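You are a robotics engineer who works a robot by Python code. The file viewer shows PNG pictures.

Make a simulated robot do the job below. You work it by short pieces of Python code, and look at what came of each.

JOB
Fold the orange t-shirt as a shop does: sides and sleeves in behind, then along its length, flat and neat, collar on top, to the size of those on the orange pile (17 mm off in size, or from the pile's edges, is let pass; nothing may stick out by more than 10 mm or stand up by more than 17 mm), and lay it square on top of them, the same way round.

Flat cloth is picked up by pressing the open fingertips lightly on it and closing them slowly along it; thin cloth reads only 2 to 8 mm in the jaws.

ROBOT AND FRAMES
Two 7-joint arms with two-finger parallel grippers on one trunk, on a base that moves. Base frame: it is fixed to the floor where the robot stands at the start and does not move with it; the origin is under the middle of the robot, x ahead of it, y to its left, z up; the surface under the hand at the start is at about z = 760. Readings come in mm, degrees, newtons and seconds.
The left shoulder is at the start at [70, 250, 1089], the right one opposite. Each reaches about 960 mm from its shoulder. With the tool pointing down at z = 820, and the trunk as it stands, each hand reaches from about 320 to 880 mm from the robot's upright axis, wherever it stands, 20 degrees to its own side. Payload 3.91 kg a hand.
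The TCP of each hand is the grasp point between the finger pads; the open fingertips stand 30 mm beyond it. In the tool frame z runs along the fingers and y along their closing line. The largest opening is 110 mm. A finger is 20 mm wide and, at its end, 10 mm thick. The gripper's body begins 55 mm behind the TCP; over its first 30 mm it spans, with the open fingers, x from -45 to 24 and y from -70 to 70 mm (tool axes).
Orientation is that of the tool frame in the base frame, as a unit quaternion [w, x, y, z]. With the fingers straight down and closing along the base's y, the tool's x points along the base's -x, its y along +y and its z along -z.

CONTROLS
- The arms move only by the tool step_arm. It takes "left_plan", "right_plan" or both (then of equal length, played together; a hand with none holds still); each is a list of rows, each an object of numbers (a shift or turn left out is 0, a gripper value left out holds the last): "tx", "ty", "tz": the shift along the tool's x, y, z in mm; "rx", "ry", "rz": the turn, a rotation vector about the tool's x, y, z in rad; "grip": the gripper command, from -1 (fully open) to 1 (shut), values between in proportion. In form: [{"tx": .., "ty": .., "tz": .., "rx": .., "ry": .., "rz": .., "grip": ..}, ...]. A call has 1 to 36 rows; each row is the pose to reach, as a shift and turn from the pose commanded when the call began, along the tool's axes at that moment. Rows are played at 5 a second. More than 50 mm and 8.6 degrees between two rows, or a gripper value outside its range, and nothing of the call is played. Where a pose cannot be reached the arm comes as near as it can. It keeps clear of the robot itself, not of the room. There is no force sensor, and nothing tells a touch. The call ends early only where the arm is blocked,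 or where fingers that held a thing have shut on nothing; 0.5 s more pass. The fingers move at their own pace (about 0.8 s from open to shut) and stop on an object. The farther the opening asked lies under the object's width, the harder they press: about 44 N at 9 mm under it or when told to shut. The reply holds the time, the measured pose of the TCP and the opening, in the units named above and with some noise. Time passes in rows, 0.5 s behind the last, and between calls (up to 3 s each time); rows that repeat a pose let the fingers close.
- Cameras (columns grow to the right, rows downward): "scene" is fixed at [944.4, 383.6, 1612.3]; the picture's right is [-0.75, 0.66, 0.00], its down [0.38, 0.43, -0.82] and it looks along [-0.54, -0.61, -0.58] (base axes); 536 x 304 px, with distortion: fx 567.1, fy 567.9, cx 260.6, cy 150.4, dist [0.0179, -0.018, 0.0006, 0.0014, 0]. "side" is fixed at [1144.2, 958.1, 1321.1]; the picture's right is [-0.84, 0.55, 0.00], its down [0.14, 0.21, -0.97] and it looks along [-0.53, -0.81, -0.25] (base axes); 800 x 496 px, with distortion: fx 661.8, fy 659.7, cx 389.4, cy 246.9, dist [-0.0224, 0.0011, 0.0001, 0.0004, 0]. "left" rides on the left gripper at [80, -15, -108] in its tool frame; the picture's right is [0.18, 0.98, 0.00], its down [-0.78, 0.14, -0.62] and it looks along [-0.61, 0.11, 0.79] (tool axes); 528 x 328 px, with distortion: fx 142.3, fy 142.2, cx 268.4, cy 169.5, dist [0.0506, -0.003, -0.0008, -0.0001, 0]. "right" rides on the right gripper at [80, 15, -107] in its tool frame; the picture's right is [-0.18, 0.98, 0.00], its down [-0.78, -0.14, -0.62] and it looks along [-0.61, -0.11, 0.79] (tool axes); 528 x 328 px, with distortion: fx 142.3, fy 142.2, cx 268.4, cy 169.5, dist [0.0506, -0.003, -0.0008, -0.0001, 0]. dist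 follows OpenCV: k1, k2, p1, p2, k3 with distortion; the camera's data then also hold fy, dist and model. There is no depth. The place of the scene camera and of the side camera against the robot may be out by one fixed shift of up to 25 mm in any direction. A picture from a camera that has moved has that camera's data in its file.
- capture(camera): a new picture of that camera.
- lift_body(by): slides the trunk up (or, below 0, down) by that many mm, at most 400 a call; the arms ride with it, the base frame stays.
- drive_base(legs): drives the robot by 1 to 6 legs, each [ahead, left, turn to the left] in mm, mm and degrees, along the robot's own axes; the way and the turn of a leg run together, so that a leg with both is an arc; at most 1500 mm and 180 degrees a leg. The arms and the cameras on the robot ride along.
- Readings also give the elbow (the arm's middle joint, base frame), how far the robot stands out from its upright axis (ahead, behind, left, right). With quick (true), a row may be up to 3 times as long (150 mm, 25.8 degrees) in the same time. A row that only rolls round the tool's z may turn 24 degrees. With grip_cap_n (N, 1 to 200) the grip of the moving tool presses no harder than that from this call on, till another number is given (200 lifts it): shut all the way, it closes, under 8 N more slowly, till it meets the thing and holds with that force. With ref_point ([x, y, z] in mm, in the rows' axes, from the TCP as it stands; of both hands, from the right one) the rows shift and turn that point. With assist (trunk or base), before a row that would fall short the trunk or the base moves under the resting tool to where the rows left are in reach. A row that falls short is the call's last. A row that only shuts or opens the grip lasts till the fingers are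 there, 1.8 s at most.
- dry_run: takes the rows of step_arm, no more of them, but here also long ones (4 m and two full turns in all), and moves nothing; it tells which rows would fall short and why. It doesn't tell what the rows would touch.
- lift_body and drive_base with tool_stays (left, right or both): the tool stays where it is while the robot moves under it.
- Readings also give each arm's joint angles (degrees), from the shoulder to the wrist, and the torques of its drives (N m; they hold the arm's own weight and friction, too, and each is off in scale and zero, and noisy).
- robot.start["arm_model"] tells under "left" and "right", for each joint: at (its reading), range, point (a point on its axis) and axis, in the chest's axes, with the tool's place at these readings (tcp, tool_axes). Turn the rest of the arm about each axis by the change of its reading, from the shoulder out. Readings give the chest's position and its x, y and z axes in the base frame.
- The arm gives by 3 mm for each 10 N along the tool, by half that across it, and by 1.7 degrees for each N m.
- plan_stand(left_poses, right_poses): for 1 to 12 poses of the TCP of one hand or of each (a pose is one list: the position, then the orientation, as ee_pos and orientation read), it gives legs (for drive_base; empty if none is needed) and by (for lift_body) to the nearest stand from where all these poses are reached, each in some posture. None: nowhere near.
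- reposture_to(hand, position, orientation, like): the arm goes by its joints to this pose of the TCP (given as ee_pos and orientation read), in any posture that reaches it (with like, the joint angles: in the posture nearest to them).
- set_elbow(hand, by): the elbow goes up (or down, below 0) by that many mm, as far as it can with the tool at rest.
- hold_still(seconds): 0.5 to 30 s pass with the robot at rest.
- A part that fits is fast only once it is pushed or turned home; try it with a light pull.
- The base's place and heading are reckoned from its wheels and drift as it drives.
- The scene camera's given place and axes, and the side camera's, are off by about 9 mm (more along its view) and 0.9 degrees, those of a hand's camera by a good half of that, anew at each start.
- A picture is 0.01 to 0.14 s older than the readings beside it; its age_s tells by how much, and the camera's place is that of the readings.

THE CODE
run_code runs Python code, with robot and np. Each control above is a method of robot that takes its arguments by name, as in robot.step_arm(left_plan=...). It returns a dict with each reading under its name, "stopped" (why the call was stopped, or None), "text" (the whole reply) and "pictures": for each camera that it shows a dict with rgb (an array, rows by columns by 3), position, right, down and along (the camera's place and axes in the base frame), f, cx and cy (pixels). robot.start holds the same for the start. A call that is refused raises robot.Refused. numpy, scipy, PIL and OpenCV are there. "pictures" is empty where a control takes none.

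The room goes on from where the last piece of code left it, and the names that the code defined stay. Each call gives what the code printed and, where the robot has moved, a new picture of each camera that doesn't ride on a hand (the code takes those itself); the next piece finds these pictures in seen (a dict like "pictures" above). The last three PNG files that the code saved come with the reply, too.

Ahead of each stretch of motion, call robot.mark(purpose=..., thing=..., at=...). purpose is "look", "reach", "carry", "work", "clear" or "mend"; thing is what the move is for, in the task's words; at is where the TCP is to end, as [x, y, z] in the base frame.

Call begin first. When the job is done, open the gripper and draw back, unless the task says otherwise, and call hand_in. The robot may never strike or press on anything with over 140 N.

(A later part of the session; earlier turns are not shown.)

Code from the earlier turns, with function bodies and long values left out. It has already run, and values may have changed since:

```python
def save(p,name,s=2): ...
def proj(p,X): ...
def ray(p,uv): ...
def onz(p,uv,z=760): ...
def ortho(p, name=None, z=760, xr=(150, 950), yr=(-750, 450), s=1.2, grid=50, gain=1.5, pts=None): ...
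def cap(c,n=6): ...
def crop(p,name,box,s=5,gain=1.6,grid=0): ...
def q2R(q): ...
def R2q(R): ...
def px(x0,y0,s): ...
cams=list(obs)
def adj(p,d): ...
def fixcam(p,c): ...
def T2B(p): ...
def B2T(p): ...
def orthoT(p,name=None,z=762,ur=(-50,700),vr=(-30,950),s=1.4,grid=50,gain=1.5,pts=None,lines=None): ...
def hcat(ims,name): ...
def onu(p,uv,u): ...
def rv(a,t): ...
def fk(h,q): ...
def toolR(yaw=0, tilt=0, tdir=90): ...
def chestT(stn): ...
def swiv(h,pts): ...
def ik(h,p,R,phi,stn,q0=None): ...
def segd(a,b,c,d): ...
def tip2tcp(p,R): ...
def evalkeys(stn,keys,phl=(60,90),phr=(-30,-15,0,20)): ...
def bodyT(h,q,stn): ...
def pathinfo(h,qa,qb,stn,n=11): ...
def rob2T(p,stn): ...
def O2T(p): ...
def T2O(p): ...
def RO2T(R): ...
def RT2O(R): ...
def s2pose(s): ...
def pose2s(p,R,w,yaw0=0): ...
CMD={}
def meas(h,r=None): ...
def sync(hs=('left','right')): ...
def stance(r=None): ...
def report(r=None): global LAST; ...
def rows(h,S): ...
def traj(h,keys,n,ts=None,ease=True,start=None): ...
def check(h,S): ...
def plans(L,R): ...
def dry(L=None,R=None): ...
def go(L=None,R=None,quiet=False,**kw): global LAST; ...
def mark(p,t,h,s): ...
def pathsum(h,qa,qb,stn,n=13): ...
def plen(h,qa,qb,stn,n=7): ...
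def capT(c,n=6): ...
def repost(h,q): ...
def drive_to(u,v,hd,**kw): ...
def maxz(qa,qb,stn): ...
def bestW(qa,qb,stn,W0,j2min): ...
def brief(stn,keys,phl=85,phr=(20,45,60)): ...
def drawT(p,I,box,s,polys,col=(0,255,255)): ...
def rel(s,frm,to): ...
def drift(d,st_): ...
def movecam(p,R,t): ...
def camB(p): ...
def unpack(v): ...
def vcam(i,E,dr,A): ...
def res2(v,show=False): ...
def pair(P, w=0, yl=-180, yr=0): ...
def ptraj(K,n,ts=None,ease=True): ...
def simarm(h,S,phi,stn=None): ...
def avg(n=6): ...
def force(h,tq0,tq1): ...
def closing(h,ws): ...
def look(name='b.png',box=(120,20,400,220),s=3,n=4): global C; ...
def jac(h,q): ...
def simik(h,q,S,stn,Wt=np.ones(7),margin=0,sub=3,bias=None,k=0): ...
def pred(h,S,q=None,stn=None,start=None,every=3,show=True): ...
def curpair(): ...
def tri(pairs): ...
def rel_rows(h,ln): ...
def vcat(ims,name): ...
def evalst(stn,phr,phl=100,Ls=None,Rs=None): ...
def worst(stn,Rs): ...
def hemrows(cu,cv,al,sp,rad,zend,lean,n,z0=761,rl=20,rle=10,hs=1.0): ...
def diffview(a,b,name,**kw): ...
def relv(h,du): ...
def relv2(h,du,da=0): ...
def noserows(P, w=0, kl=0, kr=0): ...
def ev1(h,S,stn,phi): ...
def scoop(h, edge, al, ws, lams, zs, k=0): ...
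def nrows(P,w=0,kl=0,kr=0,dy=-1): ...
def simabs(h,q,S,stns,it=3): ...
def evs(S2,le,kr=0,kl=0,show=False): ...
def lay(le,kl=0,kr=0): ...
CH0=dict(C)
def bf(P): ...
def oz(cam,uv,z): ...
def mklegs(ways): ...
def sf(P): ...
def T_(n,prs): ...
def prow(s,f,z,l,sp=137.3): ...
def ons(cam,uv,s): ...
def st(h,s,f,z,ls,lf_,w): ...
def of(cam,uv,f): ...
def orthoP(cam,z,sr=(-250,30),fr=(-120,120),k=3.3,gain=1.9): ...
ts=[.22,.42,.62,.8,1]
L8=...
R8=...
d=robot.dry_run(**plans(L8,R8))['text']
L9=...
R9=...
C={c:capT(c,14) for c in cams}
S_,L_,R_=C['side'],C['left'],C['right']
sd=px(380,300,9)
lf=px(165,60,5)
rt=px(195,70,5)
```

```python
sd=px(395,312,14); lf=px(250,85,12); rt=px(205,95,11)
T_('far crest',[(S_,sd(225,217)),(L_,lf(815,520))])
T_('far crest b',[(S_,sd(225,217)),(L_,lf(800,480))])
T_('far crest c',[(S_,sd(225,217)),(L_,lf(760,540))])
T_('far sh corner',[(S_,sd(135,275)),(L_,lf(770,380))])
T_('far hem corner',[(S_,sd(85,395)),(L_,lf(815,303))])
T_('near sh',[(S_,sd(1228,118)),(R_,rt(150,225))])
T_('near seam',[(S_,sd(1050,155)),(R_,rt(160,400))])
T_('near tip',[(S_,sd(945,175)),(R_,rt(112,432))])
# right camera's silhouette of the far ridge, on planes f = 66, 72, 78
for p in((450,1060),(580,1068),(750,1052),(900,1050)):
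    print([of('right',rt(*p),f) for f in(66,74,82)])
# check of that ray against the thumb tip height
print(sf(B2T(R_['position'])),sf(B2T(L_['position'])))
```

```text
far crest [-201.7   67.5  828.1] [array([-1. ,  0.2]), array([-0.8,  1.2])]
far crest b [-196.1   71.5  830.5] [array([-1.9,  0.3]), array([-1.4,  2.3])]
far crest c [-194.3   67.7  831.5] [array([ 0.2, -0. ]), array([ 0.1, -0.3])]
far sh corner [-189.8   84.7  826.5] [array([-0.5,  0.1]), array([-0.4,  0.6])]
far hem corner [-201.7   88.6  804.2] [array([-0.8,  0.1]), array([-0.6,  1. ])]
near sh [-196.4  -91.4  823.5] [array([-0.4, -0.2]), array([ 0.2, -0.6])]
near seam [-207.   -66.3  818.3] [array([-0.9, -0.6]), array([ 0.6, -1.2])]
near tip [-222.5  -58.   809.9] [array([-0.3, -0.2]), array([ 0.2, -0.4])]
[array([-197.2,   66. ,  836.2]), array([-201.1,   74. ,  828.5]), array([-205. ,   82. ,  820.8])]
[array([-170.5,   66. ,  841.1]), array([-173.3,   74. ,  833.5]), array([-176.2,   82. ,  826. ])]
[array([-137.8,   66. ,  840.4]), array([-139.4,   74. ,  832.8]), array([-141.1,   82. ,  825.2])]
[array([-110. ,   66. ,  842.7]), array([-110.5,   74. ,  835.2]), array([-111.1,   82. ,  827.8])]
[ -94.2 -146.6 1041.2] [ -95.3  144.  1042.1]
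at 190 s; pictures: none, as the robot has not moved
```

```python
sl=CMD['left']; sr=CMD['right']
Lz=traj('left',[[sl[0]-30,sl[1]+35,955,sl[3],0,-2,90],[sl[0]-115,sl[1]+135,995,sl[3],0,0,110]],11,ts=[.42,1])
Rz=traj('right',[[sr[0]-30,sr[1]+8,955,sr[3],4,-2,90],[sr[0]-115,sr[1]+25,995,sr[3],10,0,110]],11,ts=[.42,1])
d=robot.dry_run(**plans(Lz,Rz))['text']; print(d); pred('right',Rz,every=5); pred('left',Lz,every=5)
if d.startswith('every'):
    mark('clear','orange t-shirt','right',Rz[-1])
    go(Lz,Rz)
    C={c:capT(c,14) for c in cams}
    crop(C['side'],'c.png',(380,300,545,410),9,gain=2.6)
    hcat([orthoP('left',812),orthoP('right',812)],'a.png')
    crop(C['scene'],'b.png',(305,255,425,304),12,gain=2.6)
```

```text
every row is in reach
r 0 [ 99. 651. 912.   9.   1.  -4.] [ 69.  18. -92. 100.  66. -87.  44.] phi 81 elb [-137.  387. 1176.] gv 590
r 5 [ 57. 662. 967.   9.   5.  -1.] [ 71.  24. -89. 114.  66. -89.  52.] phi 80 elb [-158.  360. 1193.] gv 598
r 10 [-13. 676. 995.   9.  10.  -0.] [ 70.  29. -89. 130.  62. -91.  62.] phi 79 elb [-186.  338. 1195.] gv 609
right min elbow v 338 min hand v 590 limit margins [ 99.  41.  55.  14.  98.  24. 110.] end phi 79
l 0 [ 237.  678.  912. -171.    1.   -4.] [  88.   23. -115.   87.   89.  -61.  -77.] phi 109 elb [ 236. 1033. 1296.] gv 613
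l 5 [ 195.  727.  967. -171.    0.   -1.] [  95.   29. -115.  102.   89.  -65.  -70.] phi 109 elb [ 240. 1077. 1337.] gv 660
l 10 [ 125.  810.  995. -171.    0.   -0.] [ 100.   38. -118.  122.   85.  -68.  -59.] phi 109 elb [ 235. 1141. 1362.] gv 740
left min elbow v 1033 min hand v 613 limit margins [70. 46. 29. 22. 74. 47. 95.] end phi 109
t 193.1 stopped None stance [-342.2  906.2  -28.8 1315.5]
left tip [ 125.6  812.4  994.6 -170.6    0.1   -0.3  107.9] cmd [ 124.6  810.   995.  -170.6    0.    -0.   110. ] 
   q [  99.1   38.3 -117.5  122.6   83.6  -67.6  -57.7] elb [ 235.  1138.4 1358.1] phi 108 tq [14.4 -1.8  5.9  1.4 -0.3 -0.1  0.1]
right tip [-11.8 676.9 994.3   9.1  10.1  -0.1 109. ] cmd [-13.3 675.7 995.    9.4  10.   -0.  110. ] 
   q [ 69.8  28.7 -89.3 129.6  60.8 -91.1  61.4] elb [-191.9  335.5 1192. ] phi 79 tq [22.3 -0.8  6.1  3.7  0.4 -0.   0. ]
at 193 s; pictures: scene, side, c.png, a.png, b.png
```

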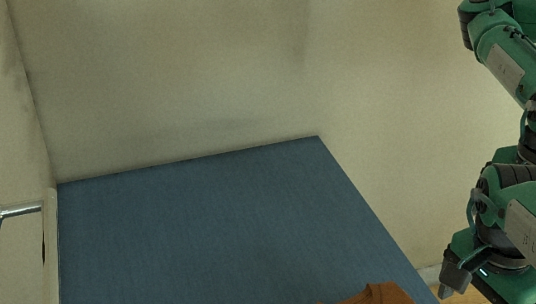

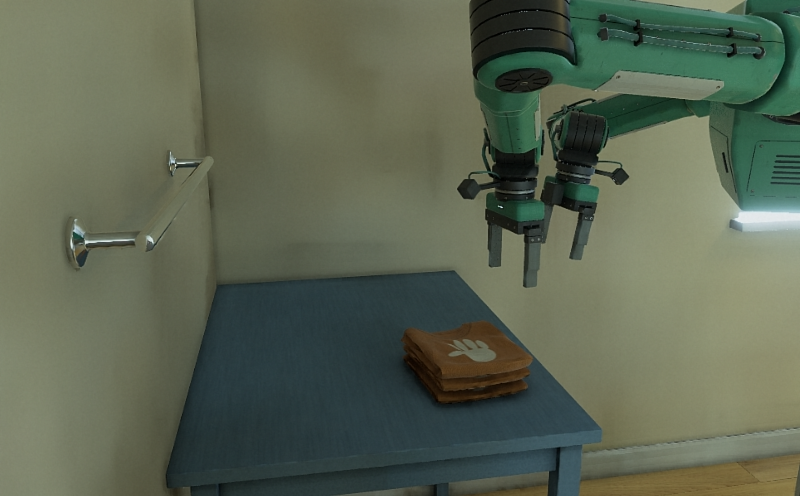

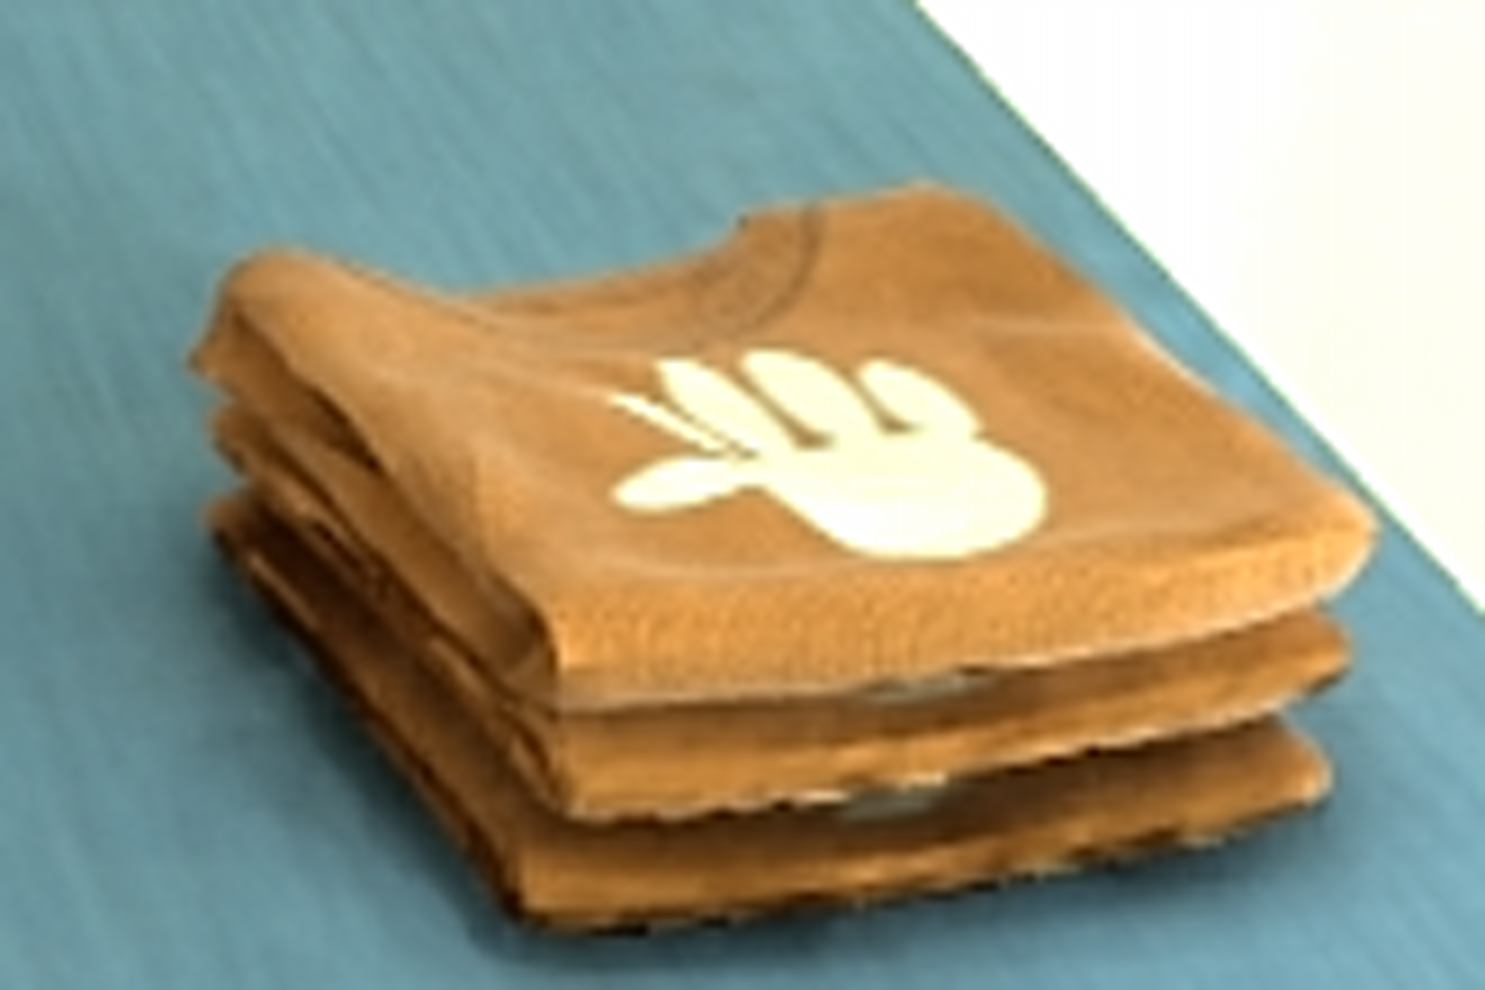

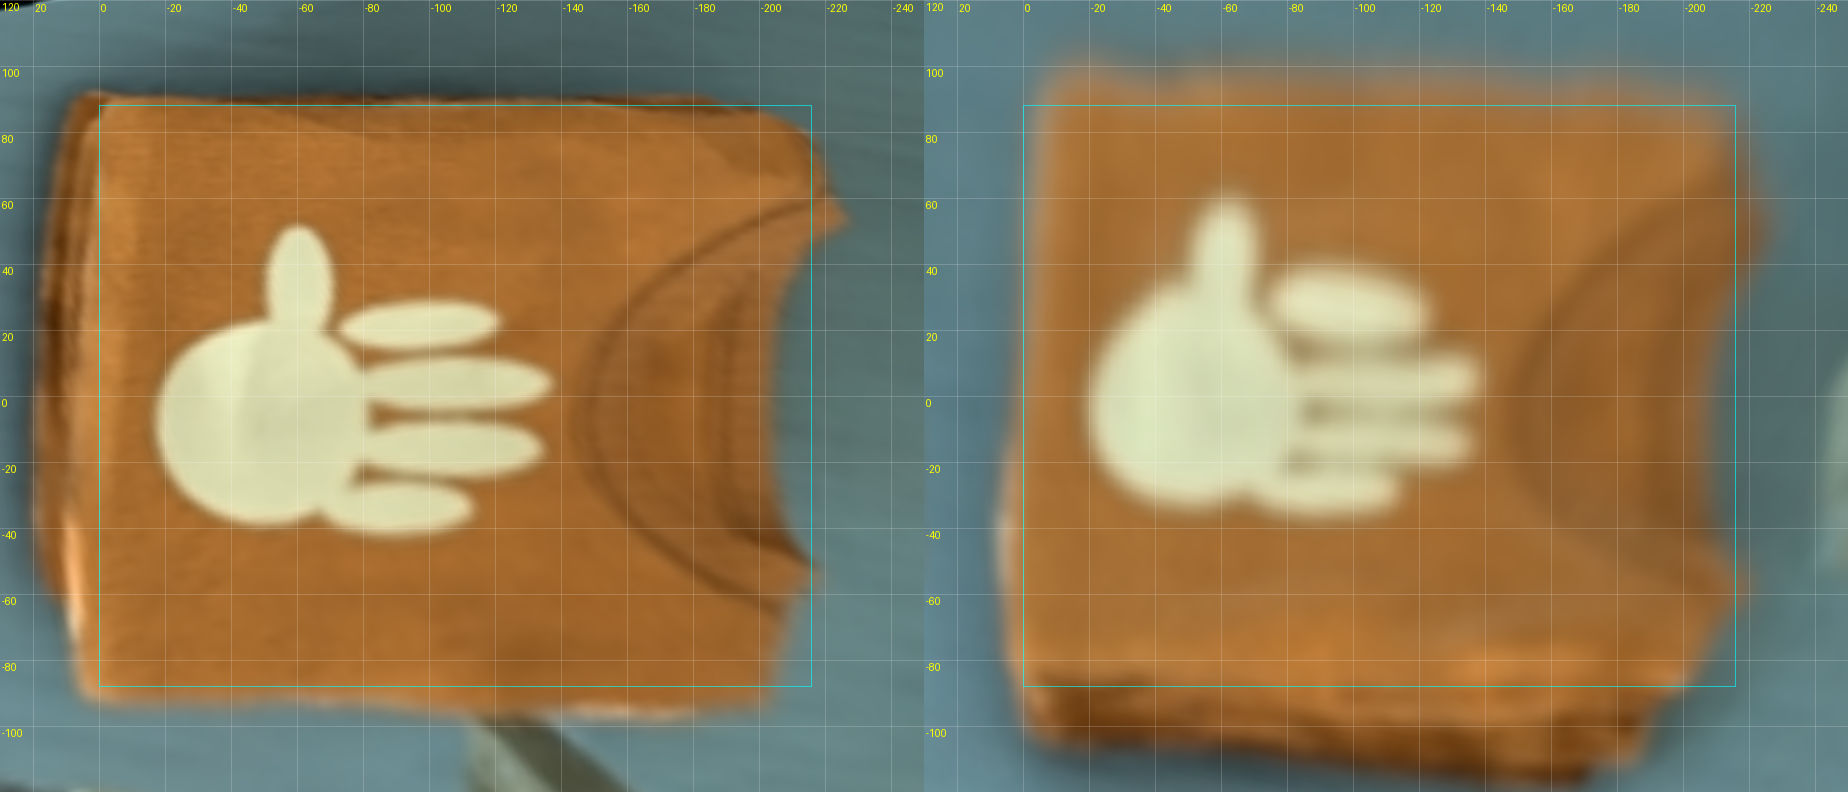

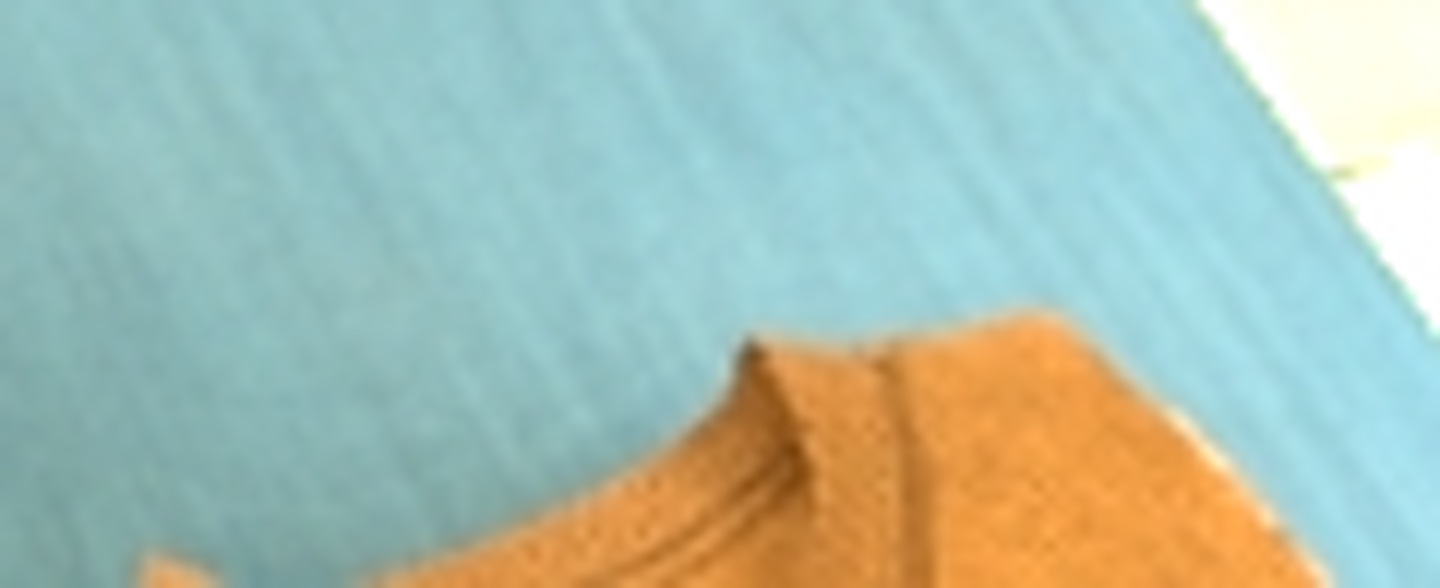

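```python
vcat([crop(CH0['scene'],None,(340,280,410,304),18,gain=2.6),crop(C['scene'],None,(340,275,410,304),18,gain=2.6)],'b.png')
hcat([crop(CH0['side'],None,(440,320,500,350),14,gain=2.6),crop(C['side'],None,(440,312,500,342),14,gain=2.6)],'c.png')
sd=px(380,300,9); sc=px(305,255,12)
T_('my near tip',[(C['side'],sd(742,220)),(C['scene'],sc(750,340))])
T_('my near sh',[(C['side'],sd(928,183)),(C['scene'],sc(1042,312))])
s2=px(370,215,9); c2=px(255,165,7)
T_('pile near tip',[(CH0['side'],s2(815,1085)),(CH0['scene'],c2(765,903))])
T_('pile near sh',[(CH0['side'],s2(1015,1078)),(CH0['scene'],c2(958,900))])
for z in(808,812,816): print(z,'near',sf(oz('scene',sc(750,340),z)),'far',sf(oz('scene',sc(148,555),z)))
print(sf(B2T(C['left']['position'])),sf(B2T(C['right']['position'])))
orthoP('left',812,sr=(-40,40),fr=(-110,110),k=6,gain=2.4).rotate(90,expand=True).save('a.png')
```

```text
my near tip [-215.9  -55.4  812.3] [array([ 0., -0.]), array([-0., -0.])]
my near sh [-191.   -90.1  825.3] [array([-0.1,  0. ]), array([ 0.1, -0.1])]
pile near tip [-213.5  -49.7  788.9] [array([-0.2,  0.1]), array([ 0.2, -0.1])]
pile near sh [-186.2  -89.1  795.7] [array([ 0.6, -0.2]), array([-0.6,  0.2])]
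808 near [-218.7  -58.1  808. ] far [-226.9   46.1  808. ]
812 near [-216.1  -55.7  812. ] far [-224.2   48.1  812. ]
816 near [-213.4  -53.2  816. ] far [-221.5   50.   816. ]
[  49.1   54.1 1133.7] [ -55.7 -277.6 1116. ]
at 193 s; pictures: b.png, c.png, a.png
```

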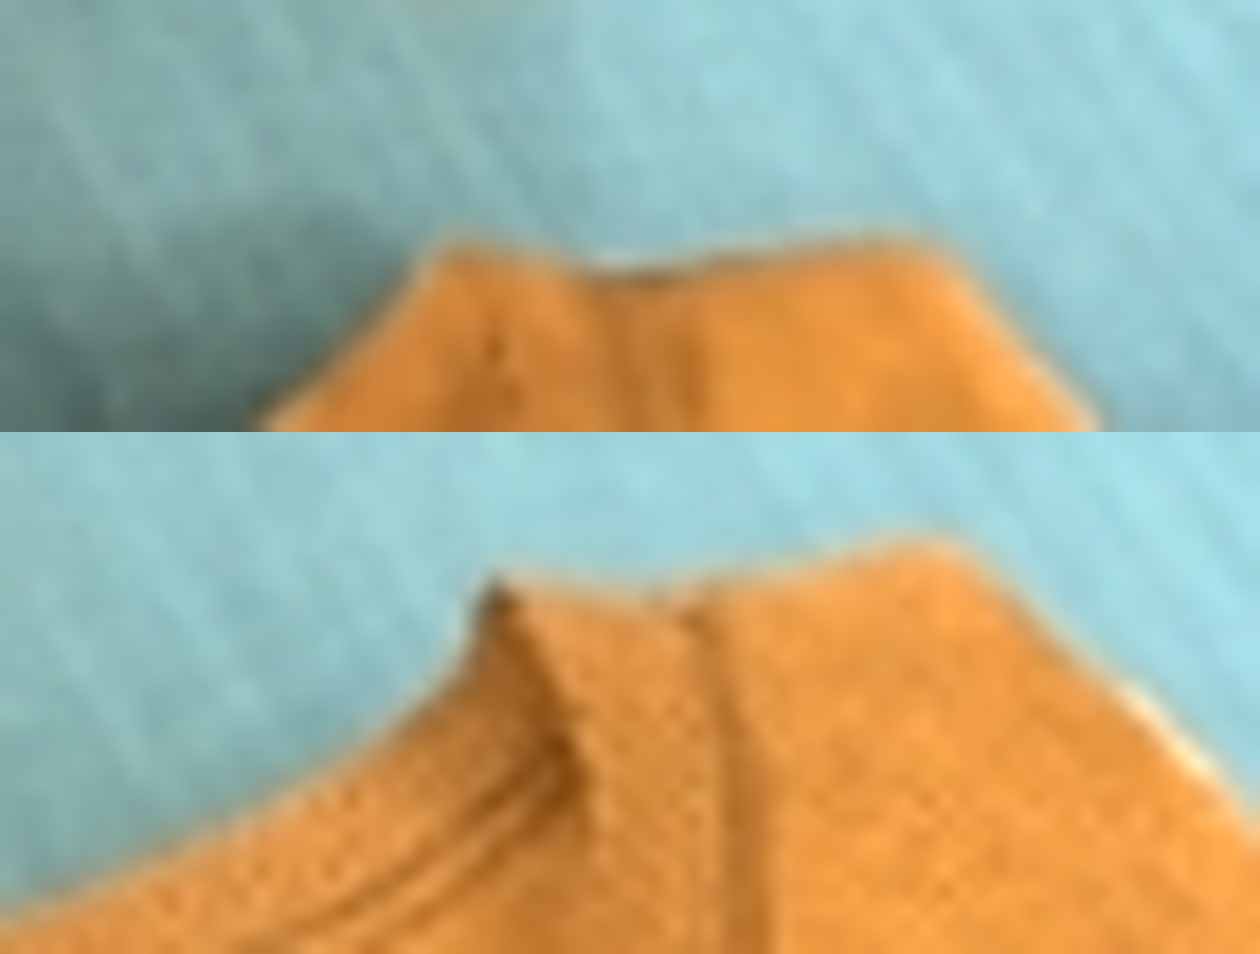

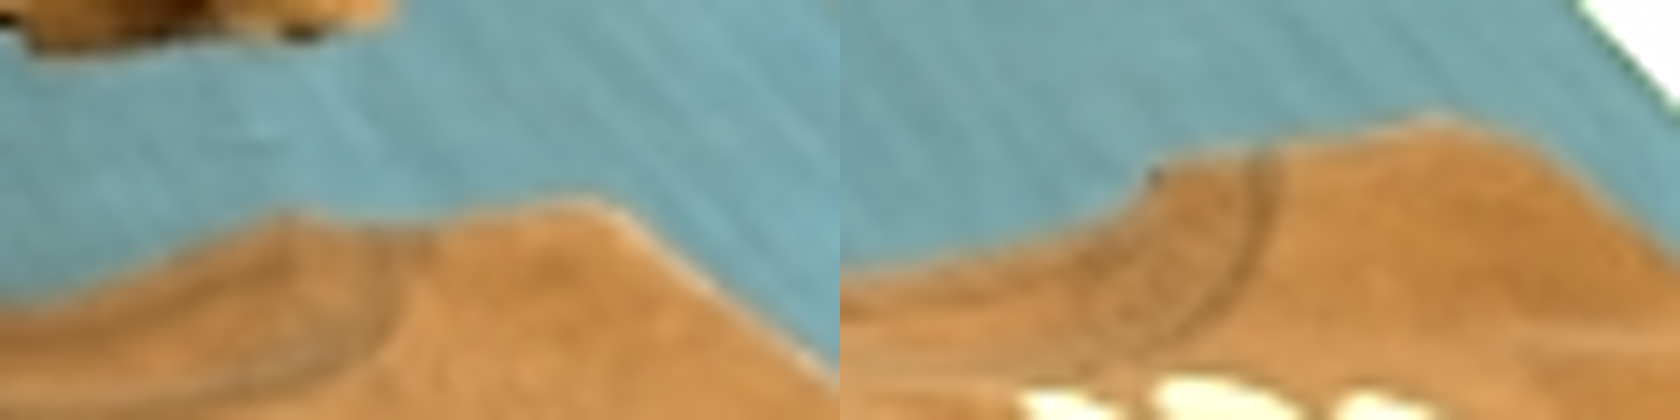

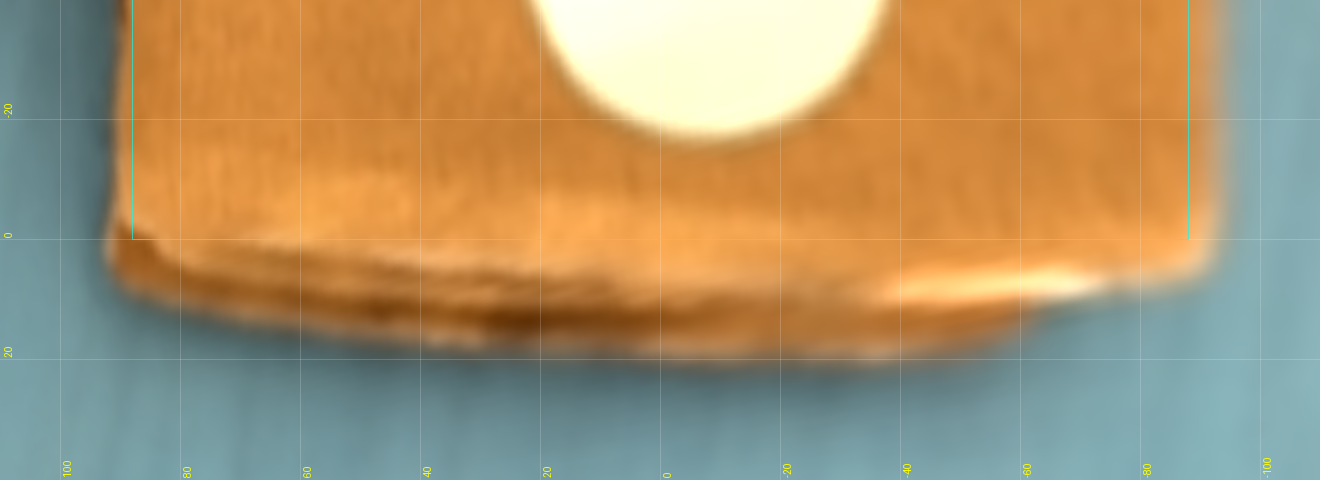

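Request:
hand_in()

```text
Handed in.
```

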